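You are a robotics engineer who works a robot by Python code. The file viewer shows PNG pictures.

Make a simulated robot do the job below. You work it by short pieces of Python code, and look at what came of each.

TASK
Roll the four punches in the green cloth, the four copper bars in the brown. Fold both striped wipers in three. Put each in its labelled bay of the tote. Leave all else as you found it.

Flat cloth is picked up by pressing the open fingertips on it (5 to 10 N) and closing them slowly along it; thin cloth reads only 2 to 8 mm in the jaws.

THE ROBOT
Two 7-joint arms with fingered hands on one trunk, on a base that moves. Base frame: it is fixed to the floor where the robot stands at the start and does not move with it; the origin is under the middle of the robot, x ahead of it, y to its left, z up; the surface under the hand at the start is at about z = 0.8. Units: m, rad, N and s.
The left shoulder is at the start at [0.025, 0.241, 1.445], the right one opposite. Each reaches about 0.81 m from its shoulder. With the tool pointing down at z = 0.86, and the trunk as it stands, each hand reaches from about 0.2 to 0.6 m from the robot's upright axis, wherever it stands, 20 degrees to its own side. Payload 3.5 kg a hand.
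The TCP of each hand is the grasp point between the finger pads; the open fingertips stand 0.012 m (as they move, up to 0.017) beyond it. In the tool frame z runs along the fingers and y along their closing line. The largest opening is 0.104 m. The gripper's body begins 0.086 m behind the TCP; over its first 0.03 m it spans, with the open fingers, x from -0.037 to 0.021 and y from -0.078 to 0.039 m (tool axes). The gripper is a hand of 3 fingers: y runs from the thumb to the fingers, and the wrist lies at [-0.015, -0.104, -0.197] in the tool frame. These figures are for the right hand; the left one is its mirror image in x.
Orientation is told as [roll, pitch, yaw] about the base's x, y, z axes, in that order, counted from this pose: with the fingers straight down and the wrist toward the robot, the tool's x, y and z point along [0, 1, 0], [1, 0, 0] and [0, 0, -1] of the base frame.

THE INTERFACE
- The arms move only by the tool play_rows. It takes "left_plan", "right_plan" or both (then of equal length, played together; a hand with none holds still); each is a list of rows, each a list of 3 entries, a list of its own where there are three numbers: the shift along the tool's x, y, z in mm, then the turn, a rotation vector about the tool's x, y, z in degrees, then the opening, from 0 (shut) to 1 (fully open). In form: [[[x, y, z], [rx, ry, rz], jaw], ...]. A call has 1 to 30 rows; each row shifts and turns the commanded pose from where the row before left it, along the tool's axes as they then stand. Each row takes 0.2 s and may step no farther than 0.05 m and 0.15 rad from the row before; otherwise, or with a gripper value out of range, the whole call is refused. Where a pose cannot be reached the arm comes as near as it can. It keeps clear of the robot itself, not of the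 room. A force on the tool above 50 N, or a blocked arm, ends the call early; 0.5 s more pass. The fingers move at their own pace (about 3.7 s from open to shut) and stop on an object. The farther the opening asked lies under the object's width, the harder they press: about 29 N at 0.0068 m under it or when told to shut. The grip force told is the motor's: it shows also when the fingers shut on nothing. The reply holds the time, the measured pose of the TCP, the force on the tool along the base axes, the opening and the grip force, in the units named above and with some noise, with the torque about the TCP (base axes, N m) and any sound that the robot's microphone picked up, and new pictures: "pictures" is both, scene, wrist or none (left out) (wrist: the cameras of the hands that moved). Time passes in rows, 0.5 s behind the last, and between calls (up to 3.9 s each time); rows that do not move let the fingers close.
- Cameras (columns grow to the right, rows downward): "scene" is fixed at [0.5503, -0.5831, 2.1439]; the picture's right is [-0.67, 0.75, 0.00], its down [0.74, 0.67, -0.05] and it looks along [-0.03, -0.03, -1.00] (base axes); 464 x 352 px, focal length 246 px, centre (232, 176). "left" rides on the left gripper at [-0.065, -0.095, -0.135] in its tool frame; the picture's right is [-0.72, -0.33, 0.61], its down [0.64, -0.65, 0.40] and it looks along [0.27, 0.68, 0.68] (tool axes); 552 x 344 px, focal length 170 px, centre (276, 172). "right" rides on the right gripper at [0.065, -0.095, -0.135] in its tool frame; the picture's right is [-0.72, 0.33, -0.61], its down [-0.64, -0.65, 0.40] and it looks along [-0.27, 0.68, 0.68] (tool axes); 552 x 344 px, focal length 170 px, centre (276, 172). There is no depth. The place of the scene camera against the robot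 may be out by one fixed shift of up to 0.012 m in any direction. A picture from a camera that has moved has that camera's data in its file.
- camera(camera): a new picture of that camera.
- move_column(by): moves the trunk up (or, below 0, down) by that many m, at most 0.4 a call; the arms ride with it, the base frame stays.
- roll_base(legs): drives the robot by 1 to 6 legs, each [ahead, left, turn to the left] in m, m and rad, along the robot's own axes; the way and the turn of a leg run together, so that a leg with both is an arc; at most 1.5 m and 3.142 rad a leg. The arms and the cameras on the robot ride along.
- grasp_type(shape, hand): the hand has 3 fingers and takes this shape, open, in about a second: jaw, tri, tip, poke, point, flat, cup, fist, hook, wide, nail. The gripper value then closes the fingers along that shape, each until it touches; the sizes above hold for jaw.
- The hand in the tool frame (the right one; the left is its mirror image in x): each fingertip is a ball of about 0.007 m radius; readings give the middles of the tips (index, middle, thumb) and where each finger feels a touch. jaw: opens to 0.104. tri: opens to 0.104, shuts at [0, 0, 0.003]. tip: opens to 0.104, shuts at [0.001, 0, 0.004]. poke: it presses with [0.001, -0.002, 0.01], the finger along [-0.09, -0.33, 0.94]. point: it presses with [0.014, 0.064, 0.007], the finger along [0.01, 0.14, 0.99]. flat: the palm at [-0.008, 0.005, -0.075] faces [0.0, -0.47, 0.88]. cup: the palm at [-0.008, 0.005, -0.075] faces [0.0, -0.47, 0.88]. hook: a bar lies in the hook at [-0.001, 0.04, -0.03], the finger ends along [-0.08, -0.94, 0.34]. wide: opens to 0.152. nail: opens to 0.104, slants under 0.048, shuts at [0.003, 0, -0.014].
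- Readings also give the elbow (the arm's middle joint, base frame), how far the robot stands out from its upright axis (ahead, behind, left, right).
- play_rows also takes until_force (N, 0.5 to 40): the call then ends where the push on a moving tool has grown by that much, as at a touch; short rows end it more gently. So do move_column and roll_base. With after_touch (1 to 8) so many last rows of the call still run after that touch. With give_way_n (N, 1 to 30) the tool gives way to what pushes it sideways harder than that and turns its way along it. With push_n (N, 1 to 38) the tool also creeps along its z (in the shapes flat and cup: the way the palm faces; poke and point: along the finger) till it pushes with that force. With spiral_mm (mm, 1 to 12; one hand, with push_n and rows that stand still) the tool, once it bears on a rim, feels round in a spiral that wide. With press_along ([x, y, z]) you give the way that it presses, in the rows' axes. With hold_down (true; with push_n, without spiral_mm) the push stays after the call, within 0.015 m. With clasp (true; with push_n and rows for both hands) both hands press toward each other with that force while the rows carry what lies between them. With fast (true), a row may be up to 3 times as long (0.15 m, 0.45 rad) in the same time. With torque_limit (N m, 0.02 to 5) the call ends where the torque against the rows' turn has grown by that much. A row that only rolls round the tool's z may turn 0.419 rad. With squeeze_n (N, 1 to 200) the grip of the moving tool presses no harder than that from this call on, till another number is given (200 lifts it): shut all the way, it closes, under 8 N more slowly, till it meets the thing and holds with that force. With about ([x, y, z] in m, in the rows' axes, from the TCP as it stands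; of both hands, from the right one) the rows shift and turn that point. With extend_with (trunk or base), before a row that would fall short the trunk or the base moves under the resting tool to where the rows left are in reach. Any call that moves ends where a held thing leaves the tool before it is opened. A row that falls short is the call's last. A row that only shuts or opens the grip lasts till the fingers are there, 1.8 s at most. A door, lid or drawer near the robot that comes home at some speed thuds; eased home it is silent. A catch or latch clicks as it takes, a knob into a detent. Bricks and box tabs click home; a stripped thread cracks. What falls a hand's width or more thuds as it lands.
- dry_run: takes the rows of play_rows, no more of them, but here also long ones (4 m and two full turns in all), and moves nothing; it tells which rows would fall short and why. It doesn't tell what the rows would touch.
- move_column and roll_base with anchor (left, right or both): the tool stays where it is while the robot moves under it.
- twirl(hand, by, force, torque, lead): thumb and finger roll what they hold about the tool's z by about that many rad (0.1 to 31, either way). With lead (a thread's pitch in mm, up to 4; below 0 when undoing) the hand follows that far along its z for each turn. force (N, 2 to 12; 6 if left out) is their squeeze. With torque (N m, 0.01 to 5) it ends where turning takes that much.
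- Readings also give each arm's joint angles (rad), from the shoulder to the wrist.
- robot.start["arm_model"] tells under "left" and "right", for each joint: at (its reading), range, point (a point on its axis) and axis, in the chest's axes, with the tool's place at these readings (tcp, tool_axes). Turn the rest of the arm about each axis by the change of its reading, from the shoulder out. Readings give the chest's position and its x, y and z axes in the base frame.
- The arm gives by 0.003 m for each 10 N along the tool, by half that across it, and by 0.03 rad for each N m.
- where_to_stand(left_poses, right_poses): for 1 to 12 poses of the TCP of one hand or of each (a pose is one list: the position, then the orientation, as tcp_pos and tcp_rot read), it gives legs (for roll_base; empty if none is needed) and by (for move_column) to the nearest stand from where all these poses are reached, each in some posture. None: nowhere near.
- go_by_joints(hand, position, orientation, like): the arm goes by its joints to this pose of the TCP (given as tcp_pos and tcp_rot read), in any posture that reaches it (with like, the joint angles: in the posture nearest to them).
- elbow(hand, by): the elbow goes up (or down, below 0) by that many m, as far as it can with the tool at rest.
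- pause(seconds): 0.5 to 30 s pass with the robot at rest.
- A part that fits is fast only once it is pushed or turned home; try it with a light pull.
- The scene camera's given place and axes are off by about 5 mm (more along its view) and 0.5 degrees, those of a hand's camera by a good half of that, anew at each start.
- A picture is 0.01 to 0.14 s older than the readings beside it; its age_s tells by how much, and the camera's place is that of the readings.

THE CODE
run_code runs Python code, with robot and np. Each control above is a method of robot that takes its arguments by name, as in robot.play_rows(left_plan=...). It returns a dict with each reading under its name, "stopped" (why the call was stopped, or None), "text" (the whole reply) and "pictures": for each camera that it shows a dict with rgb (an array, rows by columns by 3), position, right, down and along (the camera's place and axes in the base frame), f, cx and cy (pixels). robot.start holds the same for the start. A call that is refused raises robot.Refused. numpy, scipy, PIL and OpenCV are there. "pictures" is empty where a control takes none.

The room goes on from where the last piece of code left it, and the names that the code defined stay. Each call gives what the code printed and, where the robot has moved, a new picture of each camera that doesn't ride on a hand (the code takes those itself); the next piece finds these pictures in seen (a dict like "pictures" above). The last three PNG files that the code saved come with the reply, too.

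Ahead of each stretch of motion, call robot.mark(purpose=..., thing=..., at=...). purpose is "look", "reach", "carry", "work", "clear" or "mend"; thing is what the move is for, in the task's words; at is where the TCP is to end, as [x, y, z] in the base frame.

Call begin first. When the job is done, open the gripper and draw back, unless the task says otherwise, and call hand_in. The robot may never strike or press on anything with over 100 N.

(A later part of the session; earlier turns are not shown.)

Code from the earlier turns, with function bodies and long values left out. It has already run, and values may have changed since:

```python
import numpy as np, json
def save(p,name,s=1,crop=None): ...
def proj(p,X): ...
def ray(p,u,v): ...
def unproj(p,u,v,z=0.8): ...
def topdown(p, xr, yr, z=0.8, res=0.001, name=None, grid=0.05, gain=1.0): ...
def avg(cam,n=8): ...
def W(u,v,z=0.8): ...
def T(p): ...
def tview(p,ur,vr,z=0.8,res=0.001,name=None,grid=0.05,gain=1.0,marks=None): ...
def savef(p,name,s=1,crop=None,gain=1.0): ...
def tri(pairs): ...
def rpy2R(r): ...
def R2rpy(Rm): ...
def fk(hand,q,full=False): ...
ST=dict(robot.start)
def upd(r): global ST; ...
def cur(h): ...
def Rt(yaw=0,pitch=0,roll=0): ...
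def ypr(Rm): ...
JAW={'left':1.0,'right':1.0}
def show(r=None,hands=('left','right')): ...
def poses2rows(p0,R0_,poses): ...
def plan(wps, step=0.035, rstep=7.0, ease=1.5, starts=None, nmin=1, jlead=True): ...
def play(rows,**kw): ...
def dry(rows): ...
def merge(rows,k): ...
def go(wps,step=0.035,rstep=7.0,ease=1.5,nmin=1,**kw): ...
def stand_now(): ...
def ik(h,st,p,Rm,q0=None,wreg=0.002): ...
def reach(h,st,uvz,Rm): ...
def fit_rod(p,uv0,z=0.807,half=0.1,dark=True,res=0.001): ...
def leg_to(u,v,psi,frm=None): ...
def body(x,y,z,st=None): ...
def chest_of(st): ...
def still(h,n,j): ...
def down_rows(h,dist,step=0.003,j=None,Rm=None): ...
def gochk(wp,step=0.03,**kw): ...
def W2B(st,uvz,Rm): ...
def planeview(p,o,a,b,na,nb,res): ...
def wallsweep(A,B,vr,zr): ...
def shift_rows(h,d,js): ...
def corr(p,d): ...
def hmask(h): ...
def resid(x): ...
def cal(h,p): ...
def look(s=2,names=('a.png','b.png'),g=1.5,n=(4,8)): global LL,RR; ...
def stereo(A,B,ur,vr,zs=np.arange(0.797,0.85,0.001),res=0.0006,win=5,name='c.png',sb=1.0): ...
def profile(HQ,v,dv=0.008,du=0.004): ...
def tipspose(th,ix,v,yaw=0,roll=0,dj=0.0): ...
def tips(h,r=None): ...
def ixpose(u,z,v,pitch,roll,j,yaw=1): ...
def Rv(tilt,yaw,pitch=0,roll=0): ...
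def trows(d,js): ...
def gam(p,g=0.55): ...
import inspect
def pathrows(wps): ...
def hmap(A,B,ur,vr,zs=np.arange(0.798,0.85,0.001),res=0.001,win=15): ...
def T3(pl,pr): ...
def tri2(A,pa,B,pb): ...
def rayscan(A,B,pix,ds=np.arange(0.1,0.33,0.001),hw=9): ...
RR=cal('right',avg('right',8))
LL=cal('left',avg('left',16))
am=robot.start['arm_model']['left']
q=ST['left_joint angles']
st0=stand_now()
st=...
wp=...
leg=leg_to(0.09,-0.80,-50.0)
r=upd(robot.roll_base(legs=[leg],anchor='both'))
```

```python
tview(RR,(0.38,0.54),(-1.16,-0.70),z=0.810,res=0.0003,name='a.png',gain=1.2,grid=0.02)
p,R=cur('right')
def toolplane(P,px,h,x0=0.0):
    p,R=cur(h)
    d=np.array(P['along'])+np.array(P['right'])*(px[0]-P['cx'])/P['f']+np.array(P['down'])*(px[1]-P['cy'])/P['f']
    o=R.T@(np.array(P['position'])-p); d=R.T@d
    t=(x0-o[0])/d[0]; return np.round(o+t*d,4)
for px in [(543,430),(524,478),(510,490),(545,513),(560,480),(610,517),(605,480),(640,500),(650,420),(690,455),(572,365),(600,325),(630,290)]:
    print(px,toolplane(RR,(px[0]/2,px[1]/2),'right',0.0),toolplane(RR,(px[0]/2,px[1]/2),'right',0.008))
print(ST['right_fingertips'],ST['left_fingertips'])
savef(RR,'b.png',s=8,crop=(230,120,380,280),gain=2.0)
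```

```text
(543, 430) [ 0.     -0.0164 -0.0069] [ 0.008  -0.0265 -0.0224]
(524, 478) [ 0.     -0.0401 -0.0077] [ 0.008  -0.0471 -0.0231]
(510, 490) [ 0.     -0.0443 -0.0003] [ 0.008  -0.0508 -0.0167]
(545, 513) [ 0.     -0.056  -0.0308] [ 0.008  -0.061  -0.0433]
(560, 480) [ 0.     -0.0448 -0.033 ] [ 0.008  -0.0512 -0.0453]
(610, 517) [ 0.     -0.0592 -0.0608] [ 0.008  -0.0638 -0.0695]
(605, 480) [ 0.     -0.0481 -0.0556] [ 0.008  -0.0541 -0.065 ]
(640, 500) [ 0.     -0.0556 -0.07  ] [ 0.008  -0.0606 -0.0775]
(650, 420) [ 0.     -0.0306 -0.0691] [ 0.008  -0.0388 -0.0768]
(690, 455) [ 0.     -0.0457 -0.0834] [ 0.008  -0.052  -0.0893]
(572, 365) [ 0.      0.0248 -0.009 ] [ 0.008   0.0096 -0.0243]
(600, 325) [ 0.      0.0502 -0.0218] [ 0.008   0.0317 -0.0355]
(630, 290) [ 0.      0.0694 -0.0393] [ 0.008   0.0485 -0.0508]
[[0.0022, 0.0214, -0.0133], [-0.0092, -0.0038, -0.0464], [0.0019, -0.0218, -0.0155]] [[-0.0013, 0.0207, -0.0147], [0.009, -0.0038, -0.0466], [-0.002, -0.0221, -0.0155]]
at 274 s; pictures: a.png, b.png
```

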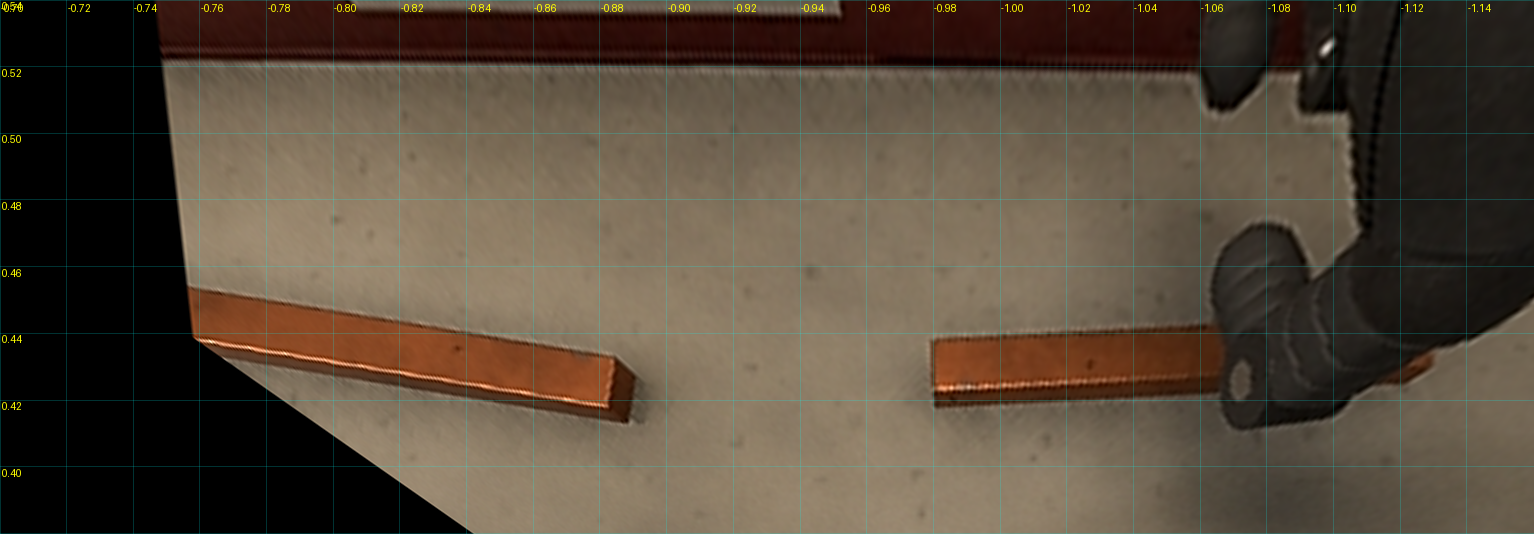

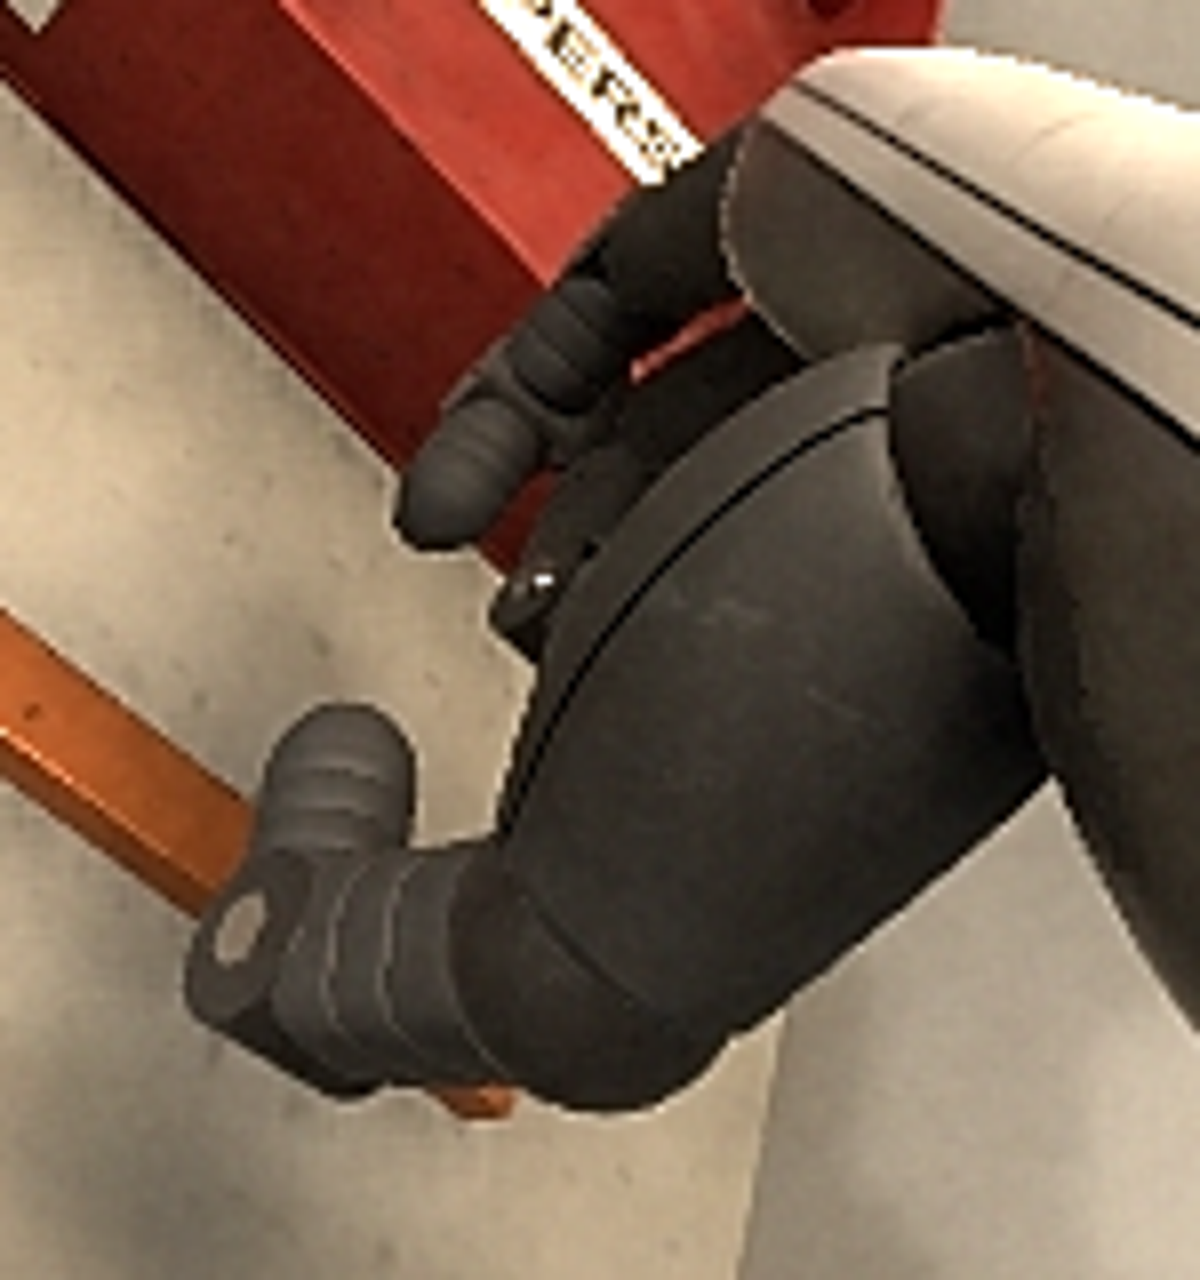

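```python
robot.mark(purpose='reach',thing='copper bars (behind the tote and far right)',at=list(W(0.932,-0.705,0.862)))
wp={'left':[((0.86,-0.70,0.90),Rt(5,0,0),0.25),((0.931,-0.704,0.872),Rt(6,0,0),0.25)],
    'right':[((0.4345,-1.0555,0.835),Rt(2.7,0,0),0.26),((0.4345,-1.0565,0.799),Rt(2.7,0,0),0.26)]}
r=gochk(wp,step=0.024); show(r)
look()
tview(LL,(0.86,1.0),(-0.82,-0.58),z=0.810,res=0.0002,name='c.png',gain=1.5,grid=0.02)
```

```text
stopped: None clock 277.0
left uvz [ 0.9304 -0.704   0.8712] ypr [5.8 0.1 0. ] F [-0.1  0.7 -0.8] w 0.0275 g 0.0 elbow [ 0.57 -0.58  1.08]
right uvz [ 0.4348 -1.0566  0.799 ] ypr [ 2.8 -0.2 -0.1] F [0.4 0.3 0. ] w 0.0281 g 0.1 elbow [ 0.07 -1.15  0.95]
at 277 s; pictures: scene, a.png, b.png, c.png
```

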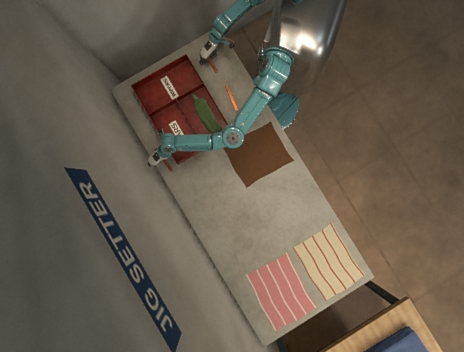

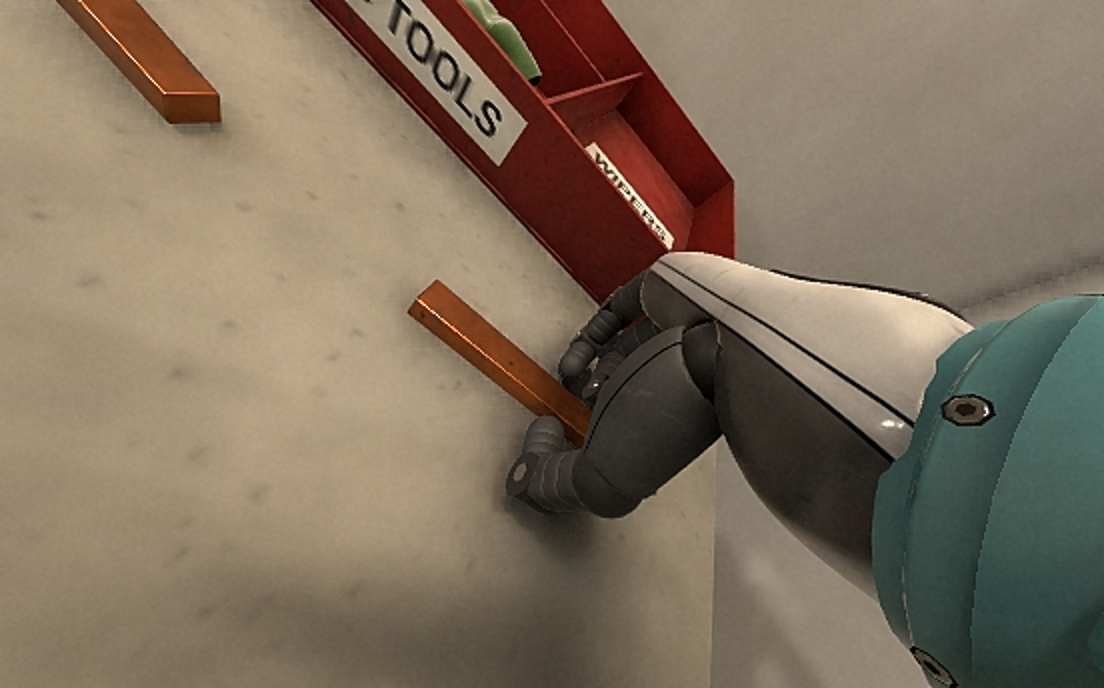

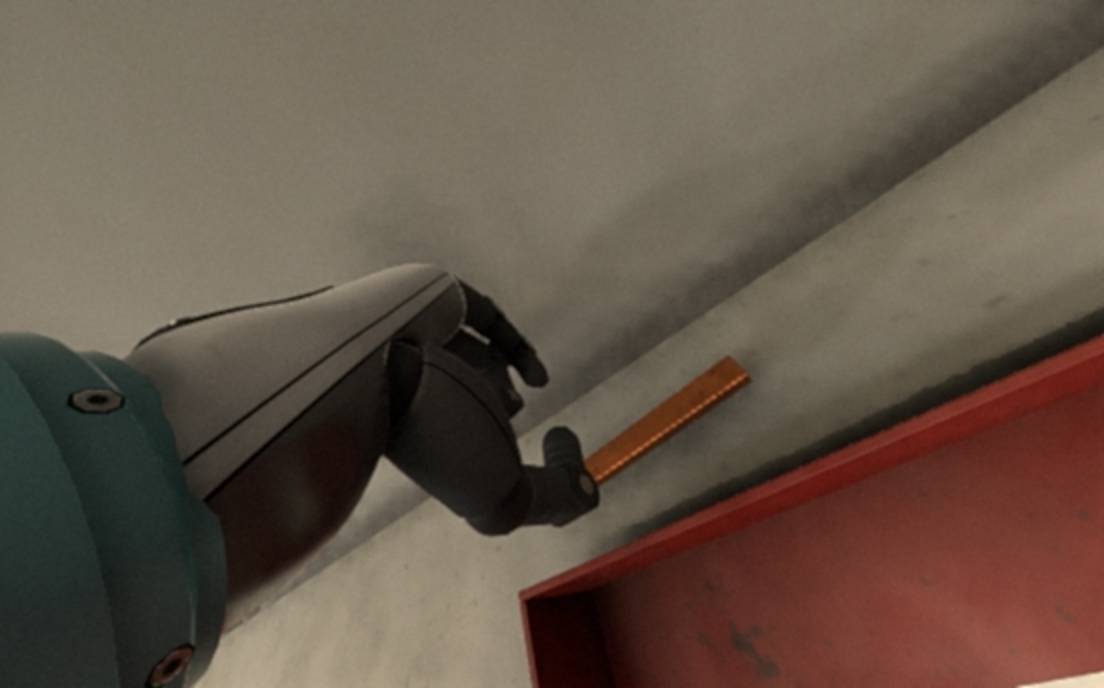

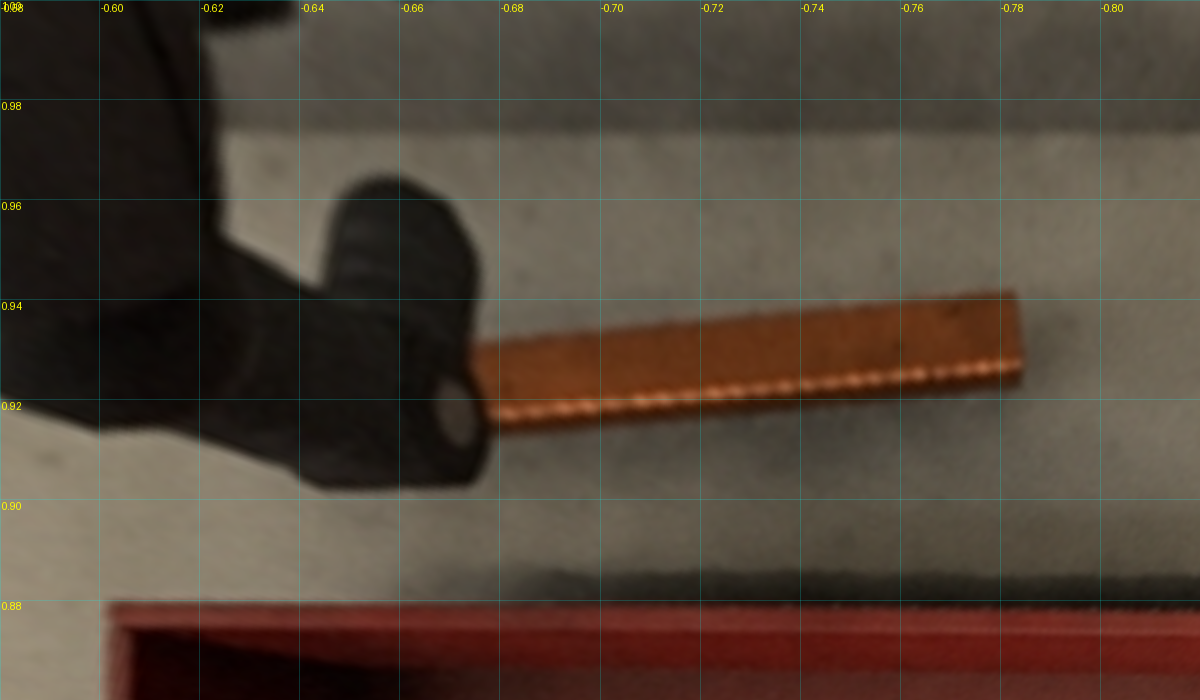

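```python
wp={'left':[((0.932,-0.7070,0.85),Rt(5.5,0,0),0.28),((0.932,-0.7070,0.799),Rt(5.5,0,0),0.28)]}
r=gochk(wp,step=0.012,until_force=4); show(r); print(r.get('left_touch'))
LL=cal('left',avg('left',8)); savef(LL,'a.png',s=5,crop=(200,100,420,300),gain=1.8)
```

```text
stopped: None clock 280.4
left uvz [ 0.9331 -0.7075  0.7994] ypr [5.7 0.  0. ] F [-0.3  1.2 -0.4] w 0.0289 g 0.0 elbow [ 0.57 -0.61  1.05]
right uvz [ 0.4345 -1.0564  0.7989] ypr [ 2.8 -0.2 -0.1] F [ 0.3 -0.   0. ] w 0.0281 g 0.1 elbow [ 0.07 -1.15  0.95]
None
at 280 s; pictures: scene, a.png
```

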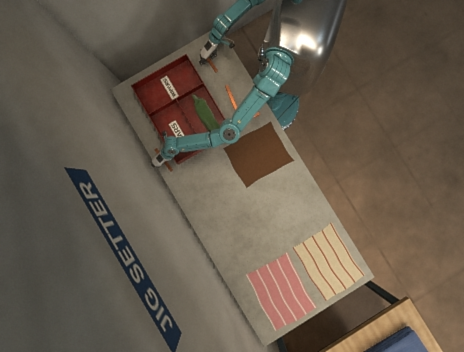

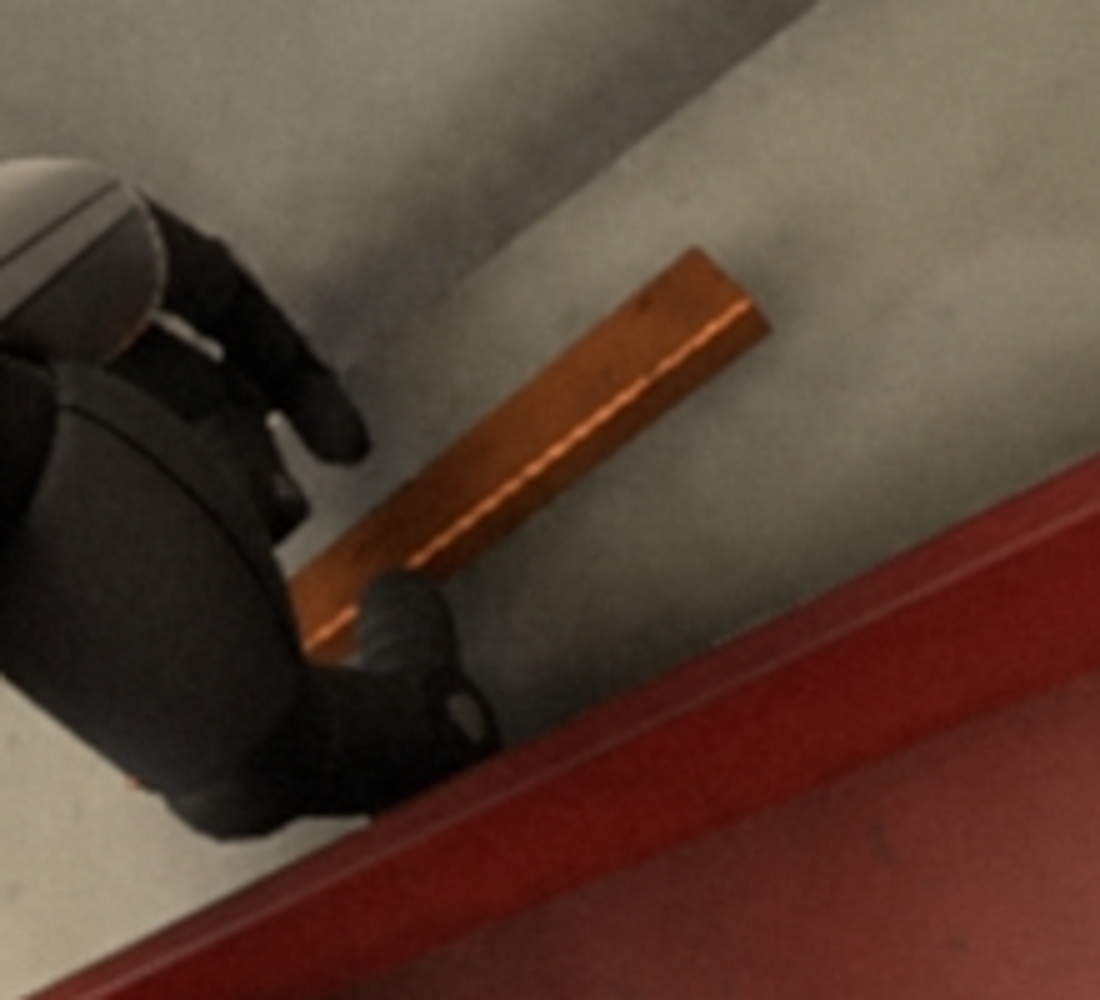

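```python
def nailpick(hs,sq=12,dz=0.0025):
    rows={h:[[[0,0,dz*1000],[0,0,0],JAW[h]]]*2+still(h,2,JAW[h]) for h in hs}
    r=play(rows,push_n=3); show(r,hs)
    rows={h:still(h,5,0.0) for h in hs}
    r=play(rows,push_n=3,squeeze_n=sq); show(r,hs)
    return r
r=nailpick(('left','right'))
robot.mark(purpose='carry',thing='two copper bars',at=list(W(0.93,-0.707,0.82)))
rows={h:[[[0,0,-z],[0,0,0],0.0] for z in (4,7,8,8)]+still(h,2,0.0) for h in ('left','right')}
r=play(rows); show(r); print(r.get('left_mean force'),r.get('right_mean force'))
look()
```

```text
stopped: None clock 281.8
left uvz [ 0.9332 -0.7068  0.7927] ypr [ 5.8 -0.3 -0.1] F [-0.6  2.5  5.4] w 0.0289 g 0.0 elbow [ 0.57 -0.62  1.05]
right uvz [ 0.4346 -1.0566  0.7929] ypr [ 2.8 -0.4 -0.1] F [ 0.1 -0.3  3.7] w 0.0281 g 0.1 elbow [ 0.06 -1.15  0.95]
stopped: None clock 284.5
left uvz [ 0.9322 -0.7071  0.7935] ypr [5.7 0.  0. ] F [-1.   0.2  2.7] w 0.0108 g 11.8 elbow [ 0.57 -0.62  1.05]
right uvz [ 0.4342 -1.0565  0.7933] ypr [ 2.8 -0.3 -0.1] F [ 0.  -1.   2.8] w 0.0108 g 11.9 elbow [ 0.06 -1.15  0.95]
stopped: None clock 285.8
left uvz [ 0.9323 -0.7074  0.8185] ypr [5.8 0.  0. ] F [-0.1  0.6 -3.8] w 0.0105 g 12.4 elbow [ 0.57 -0.6   1.06]
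right uvz [ 0.435  -1.0565  0.8188] ypr [ 2.8 -0.1 -0.1] F [-0.2  0.7 -3.8] w 0.01 g 11.4 elbow [ 0.07 -1.16  0.96]
[0.18, 0.61, -3.44] [-0.34, 0.47, -3.48]
at 286 s; pictures: scene, a.png, b.png
```

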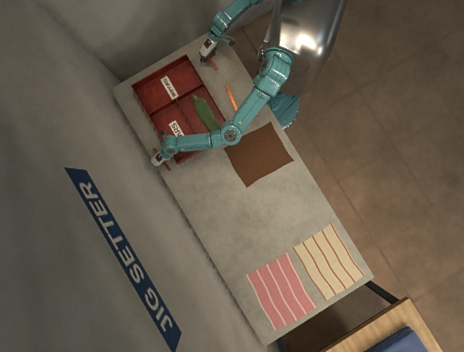

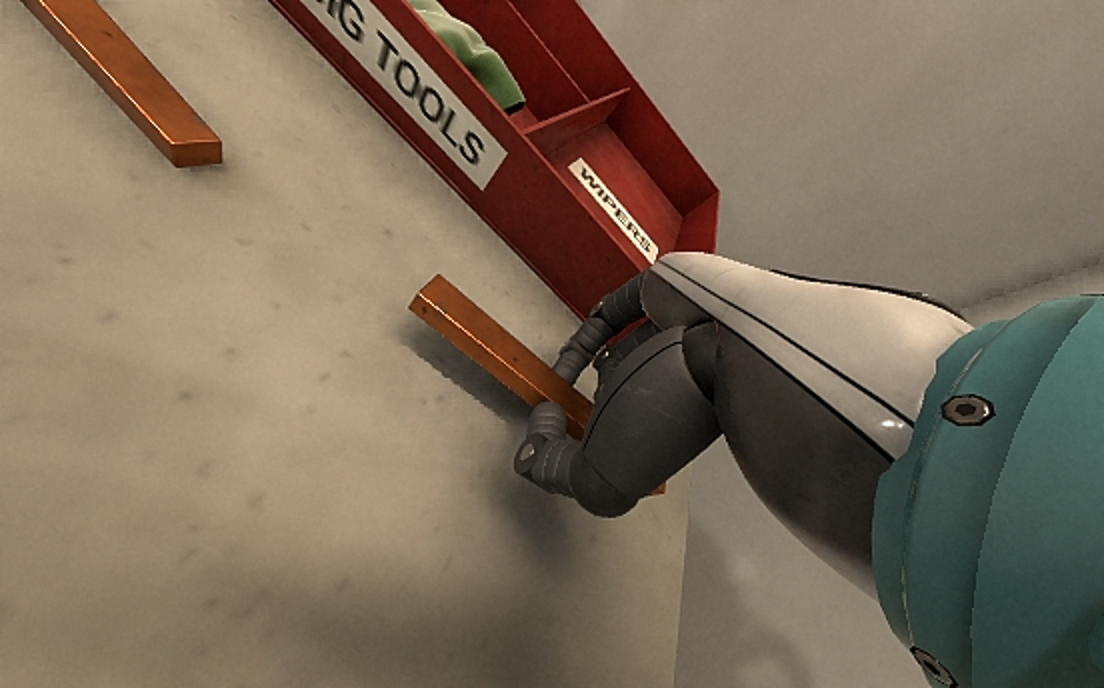

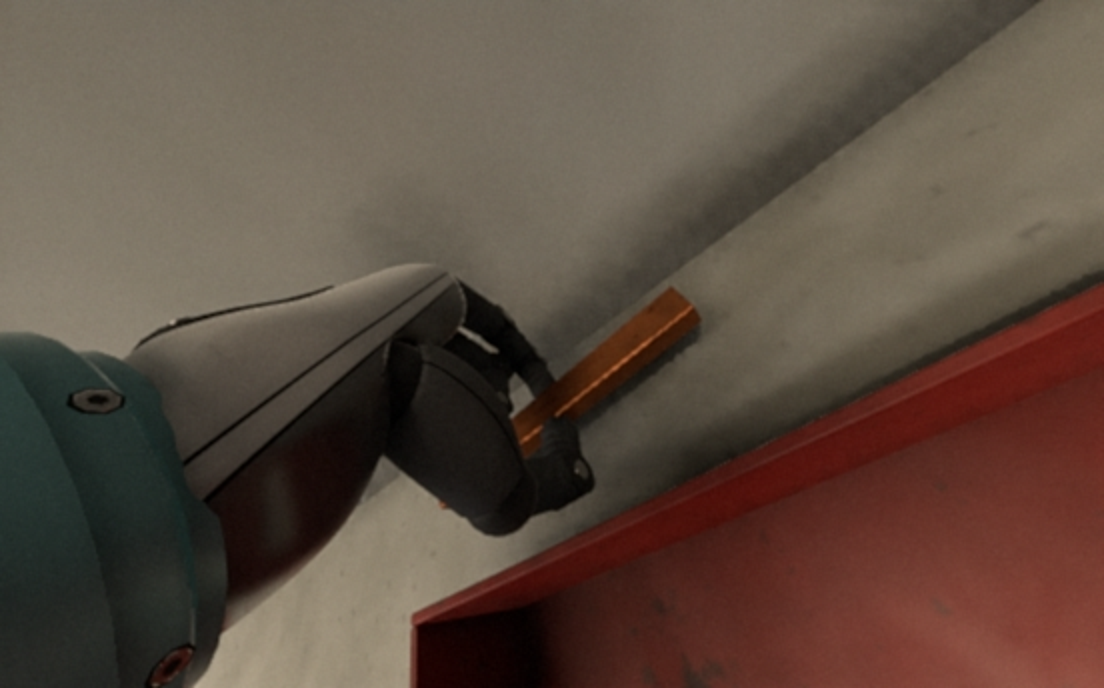

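```python
from scipy.optimize import least_squares
from scipy.spatial.transform import Rotation as Ro
BL,BW,BH=0.150,0.015,0.010
def fitbar(h,P,obs,verbose=True):
    # obs: list of ((sx,sy,sz),(px,py)) ; signs in tool axes (x along bar, y across, z down)
    p,R=cur(h)
    def pts(x):
        Rb=Ro.from_rotvec(x[3:6]).as_matrix()
        return [p+R@(x[:3]+Rb@(np.array(s)*np.array([BL,BW,BH])/2)) for s,_ in obs]
    x0=np.array([0.002 if h=='right' else -0.002,0,-0.012,0,0,0])
    def f(x):
        e=[]
        for X,(_,px) in zip(pts(x),obs):
            q=X-np.array(P['position']); z=q@np.array(P['along'])
            e+= [P['cx']+P['f']*(q@np.array(P['right']))/z-px[0]/2, P['cy']+P['f']*(q@np.array(P['down']))/z-px[1]/2]
        e+=list((x[:3]-x0[:3])/np.array([0.003,0.001,0.001])*0.7)+[x[3]/0.05]
        return e
    s=least_squares(f,x0); x=s.x
    if verbose: print(h,'centre',np.round(x[:3]*1000,1),'rot deg',np.round(np.degrees(x[3:]),1),'res',np.round(s.fun,1))
    return x
xr=fitbar('right',RR,[((1,1,-1),(440,274)),((1,-1,-1),(419,291)),((1,-1,1),(408,309)),((-1,-1,1),(665,492))])
xl=fitbar('left',LL,[((-1,1,-1),(673,288)),((-1,-1,-1),(692,306)),((-1,-1,1),(700,322)),((1,-1,1),(440,506))])
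print(ST['left_ft_torque'],ST['right_ft_torque'])
savef(LL,'a.png',s=7,crop=(200,125,370,275),gain=1.8)
savef(RR,'b.png',s=7,crop=(190,125,350,275),gain=1.5)
```

```text
right centre [  3.2   1.  -13.9] rot deg [ 2.  -6.   1.1] res [-0.9  0.5 -0.7  0.9  1.5 -1.1 -0.6  0.3  0.3  0.7 -1.3  0.7]
left centre [ -3.2   0.2 -12.9] rot deg [ 1.3  9.2 -2.8] res [-0.4  0.5  0.9  0.5 -0.6 -0.7  0.3 -0.1 -0.3  0.1 -0.6  0.5]
[-0.1, -0.08, -0.07] [-0.1, -0.11, -0.05]
at 286 s; pictures: a.png, b.png
```

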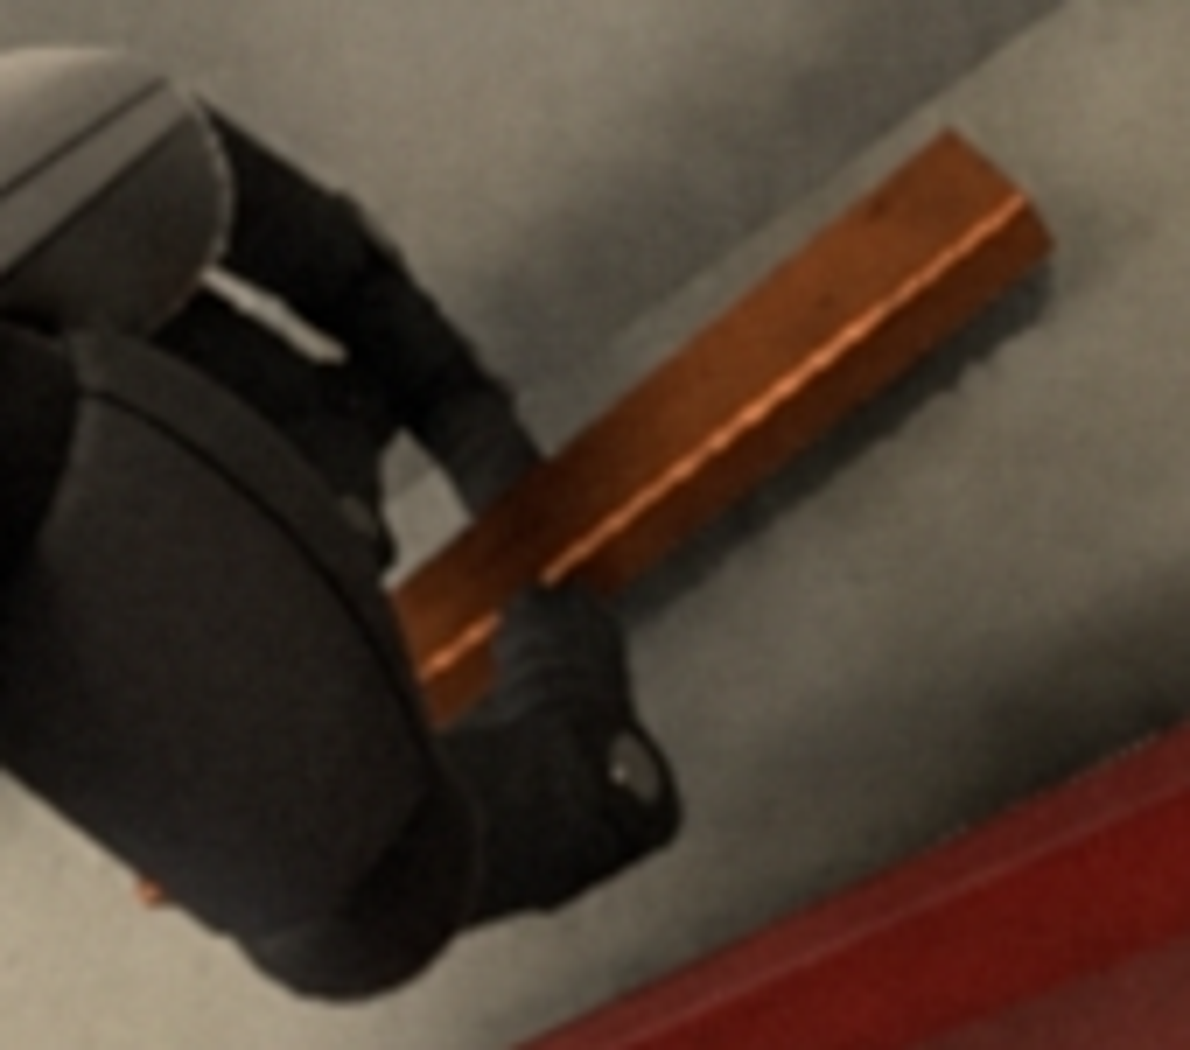

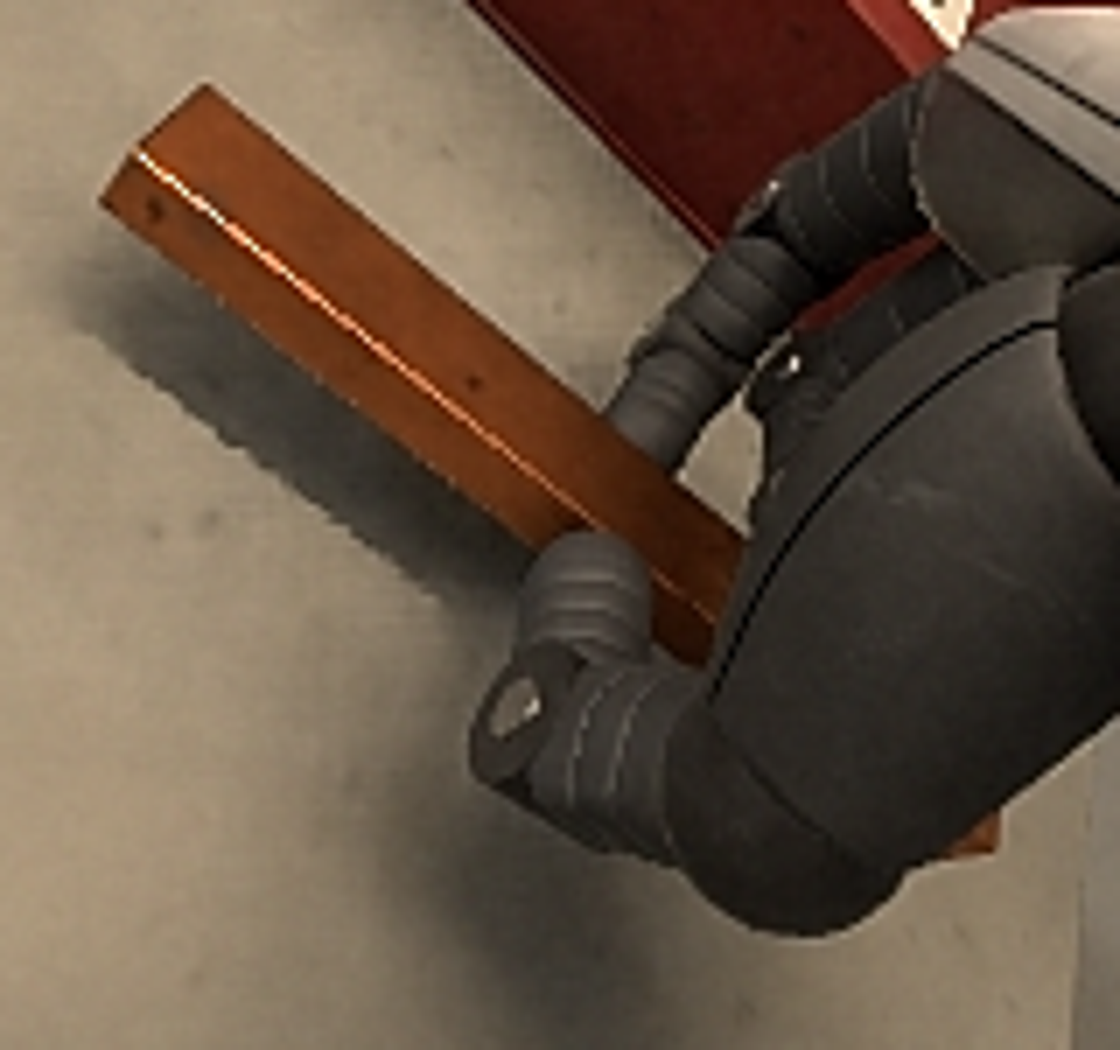

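```python
def ikc(h,st,uvz,R,q0=None):
    q,e,el,_=ik(h,st,np.array(W(*uvz)),R,q0)
    return 'd %.3f err %.4f q %s el %s'%(reach(h,st,uvz,R)[0],e,np.round(q,2),np.round(el,2))
for su in (-0.014,0.005):
    st=(su,-0.47,0,1.196); print(st)
    for uvz,R in [((0.337,-0.385,0.812),Rt(-78)),((0.40,-0.385,0.875),Rv(30,-80)),((0.47,-0.385,0.825),Rv(55,-82)),((0.612,-0.385,0.812),Rt(-75)),((0.36,-0.385,0.825),Rv(-60,-82)),((0.32,-0.385,0.825),Rv(-60,-82)),((0.427,-0.665,0.793),Rt(-90)),((0.64,-0.52,0.885),Rt(0))]:
        print('  ',uvz,ikc('left',st,uvz,R))
st=stand_now(); print(ikc('left',st,(0.64,-0.52,0.885),Rt(0)))
tview(seen['scene'],(0.28,0.70),(-0.75,-0.3),z=0.802,res=0.0005,name='c.png')
```

```text
(-0.014, -0.47, 0, 1.196)
   (0.337, -0.385, 0.812) d 0.339 err 0.0000 q [ 0.59  0.71 -0.92  2.1   1.01 -1.13 -0.35] el [ 0.17 -0.05  0.98]
   (0.4, -0.385, 0.875) d 0.472 err 0.0000 q [ 0.84  0.33 -0.63  1.46  1.4  -1.73 -0.48] el [ 0.26 -0.15  0.99]
   (0.47, -0.385, 0.825) d 0.637 err 0.0378 q [ 1.24 -0.   -0.76  0.2   1.48 -1.76 -0.97] el [ 0.33 -0.25  1.08]
   (0.612, -0.385, 0.812) d 0.582 err 0.0005 q [ 1.22 -0.03 -0.36  0.36  0.94 -1.21 -1.32] el [ 0.33 -0.25  1.08]
   (0.36, -0.385, 0.825) d 0.308 err 0.0001 q [ 0.11  0.78 -0.99  2.23 -0.57 -0.52 -0.11] el [ 0.06 -0.03  0.96]
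   (0.32, -0.385, 0.825) d 0.292 err 0.0001 q [-0.02  0.8  -0.99  2.3  -0.73 -0.54 -0.06] el [ 0.03 -0.03  0.97]
   (0.427, -0.665, 0.793) d 0.552 err 0.0001 q [ 0.92 -0.33 -0.92  0.86  0.87 -1.1  -0.77] el [ 0.26 -0.35  1.01]
   (0.64, -0.52, 0.885) d 0.570 err 0.0001 q [ 1.24 -0.29 -0.8   0.64  0.15 -1.16  0.78] el [ 0.31 -0.34  1.08]
(0.005, -0.47, 0, 1.196)
   (0.337, -0.385, 0.812) d 0.323 err 0.0000 q [ 0.56  0.74 -0.95  2.17  0.97 -1.11 -0.3 ] el [ 0.18 -0.04  0.98]
   (0.4, -0.385, 0.875) d 0.454 err 0.0000 q [ 0.81  0.38 -0.65  1.56  1.42 -1.71 -0.42] el [ 0.26 -0.14  0.98]
   (0.47, -0.385, 0.825) d 0.620 err 0.0258 q [ 1.22 -0.01 -0.67  0.2   1.4  -1.8  -0.97] el [ 0.35 -0.25  1.07]
   (0.612, -0.385, 0.812) d 0.564 err 0.0001 q [ 1.08  0.08 -0.53  0.71  1.04 -1.26 -1.13] el [ 0.33 -0.22  1.04]
   (0.36, -0.385, 0.825) d 0.299 err 0.0001 q [ 0.05  0.79 -0.99  2.26 -0.64 -0.53 -0.09] el [ 0.06 -0.03  0.96]
   (0.32, -0.385, 0.825) d 0.286 err 0.0001 q [-0.08  0.81 -1.    2.32 -0.81 -0.55 -0.02] el [ 0.04 -0.03  0.97]
   (0.427, -0.665, 0.793) d 0.539 err 0.0001 q [ 0.89 -0.28 -0.99  0.98  0.87 -1.11 -0.68] el [ 0.27 -0.34  1.  ]
   (0.64, -0.52, 0.885) d 0.553 err 0.0000 q [ 1.17 -0.23 -0.84  0.84  0.14 -1.27  0.81] el [ 0.33 -0.32  1.06]
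d 0.312 err 0.0002 q [-0.02  2.25 -1.49  2.21  2.36  0.68  0.16] el [ 0.52 -0.55  1.36]
at 286 s; pictures: c.png
```

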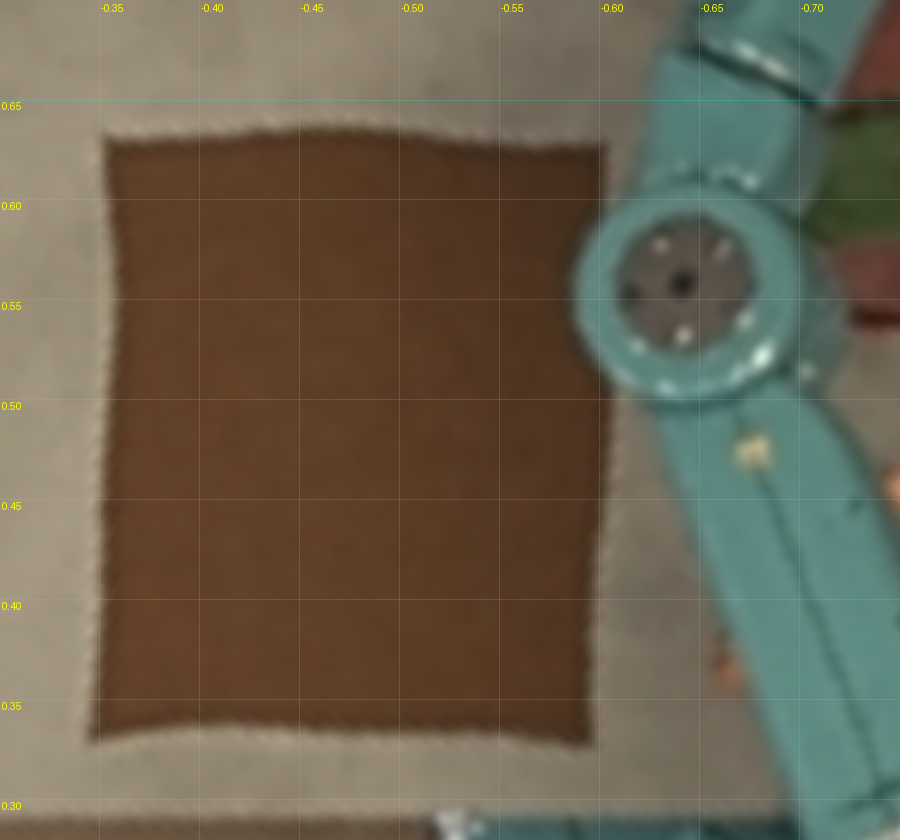

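```python
robot.mark(purpose='carry',thing='two copper bars to the brown cloth',at=list(W(0.42,-0.47,0.85)))
wp={'left':[((0.932,-0.707,0.872),Rt(5.5),0),((0.90,-0.695,0.908),Rt(4),0),((0.80,-0.675,0.912),Rt(2),0),((0.695,-0.66,0.905),Rt(0),0)],
    'right':[((0.435,-1.056,0.835),Rt(2.7),0),((0.435,-1.045,0.852),Rt(2),0),((0.437,-1.02,0.862),Rt(1),0),((0.44,-1.0,0.865),Rt(0),0)]}
r=gochk(wp,step=0.02,squeeze_n=17); show(r)
look()
```

```text
stopped: None clock 289.8
left uvz [ 0.6952 -0.6591  0.9047] ypr [-0.1  0.   0.1] F [-0.   1.1 -3. ] w 0.0062 g 16.9 elbow [ 0.4  -0.45  1.04]
right uvz [ 0.4403 -0.9998  0.865 ] ypr [0.2 0.2 0.2] F [ 0.4 -0.1 -2.4] w 0.0086 g 17.1 elbow [ 0.1  -1.14  0.97]
at 290 s; pictures: scene, a.png, b.png
```

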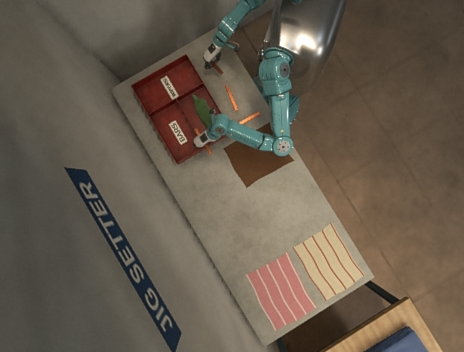

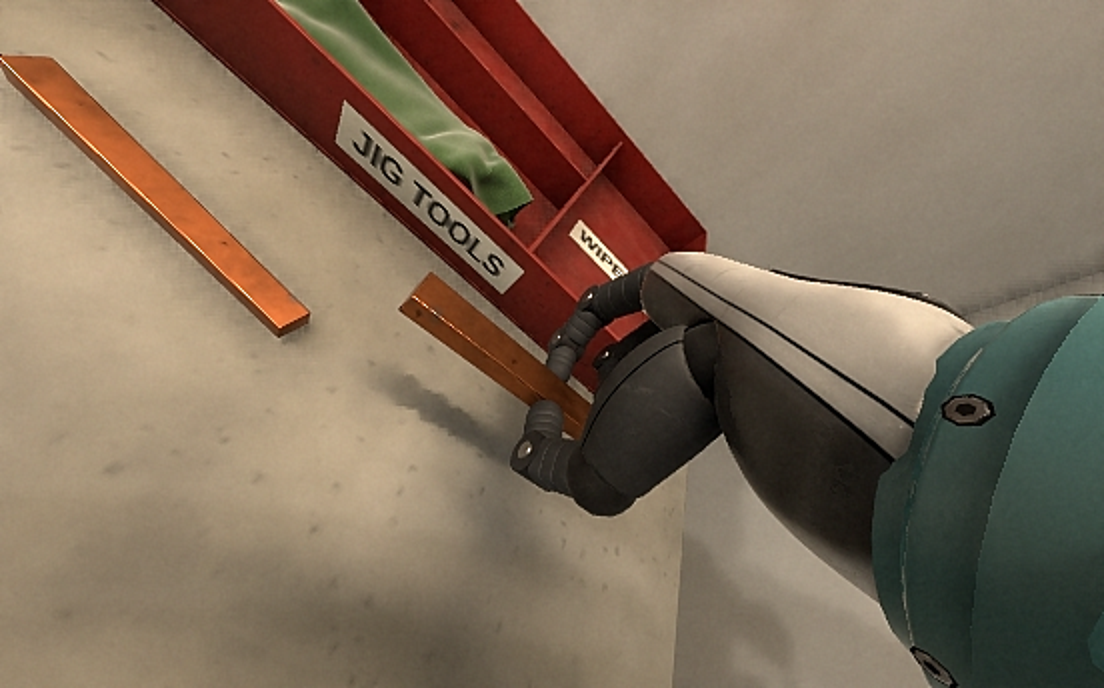

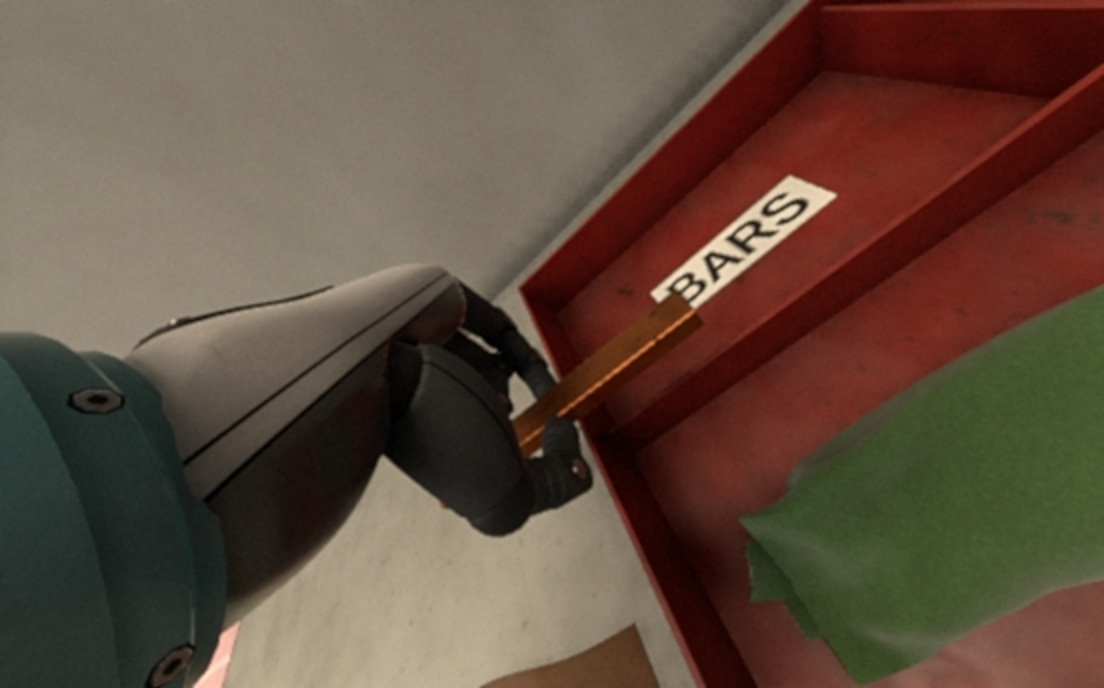

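```python
leg=leg_to(0.035,-0.68,0.0); print(leg)
r=upd(robot.roll_base(legs=[leg],anchor='both')); show(r); print(stand_now())
if r['stopped'] is None and r['left_gripper_width']>0.003 and r['right_gripper_width']>0.003:
    leg=leg_to(0.035,-0.472,0.0); print(leg)
    r=upd(robot.roll_base(legs=[leg])); show(r); print(stand_now())
look()
```

```text
[-0.10033928417652567, 0.08959746987264762, 0.8625486979089696]
stopped: None clock 291.8
left uvz [ 0.6953 -0.6602  0.905 ] ypr [-0.   0.   0.2] F [-0.2  1.1 -3.5] w 0.0065 g 17.1 elbow [ 0.45 -0.4   1.08]
right uvz [ 0.4396 -1.0004  0.865 ] ypr [0.1 0.1 0.3] F [ 0.6  1.2 -2.7] w 0.0086 g 17.3 elbow [ 0.11 -1.15  0.96]
(np.float64(0.07934423339952097), np.float64(-0.7745082715027918), np.float64(-40.081187954056155), 1.1956)
[-0.14833055485401753, 0.274559492459344, 0.6995486979089696]
stopped: None clock 294.5
left uvz [0.4363 0.007  0.9049] ypr [39.9  0.   0.2] F [-1.4 -0.4 -3. ] w 0.0065 g 17.0 elbow [0.08 0.05 1.08]
right uvz [ 0.4583 -0.4177  0.8651] ypr [40.   0.1  0.2] F [ 0.5  0.3 -3.1] w 0.0084 g 16.2 elbow [ 0.3  -0.74  0.96]
(np.float64(0.04498735622020195), np.float64(-0.47203933922959923), np.float64(-0.3179169719770239), 1.1956)
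at 295 s; pictures: scene, a.png, b.png
```

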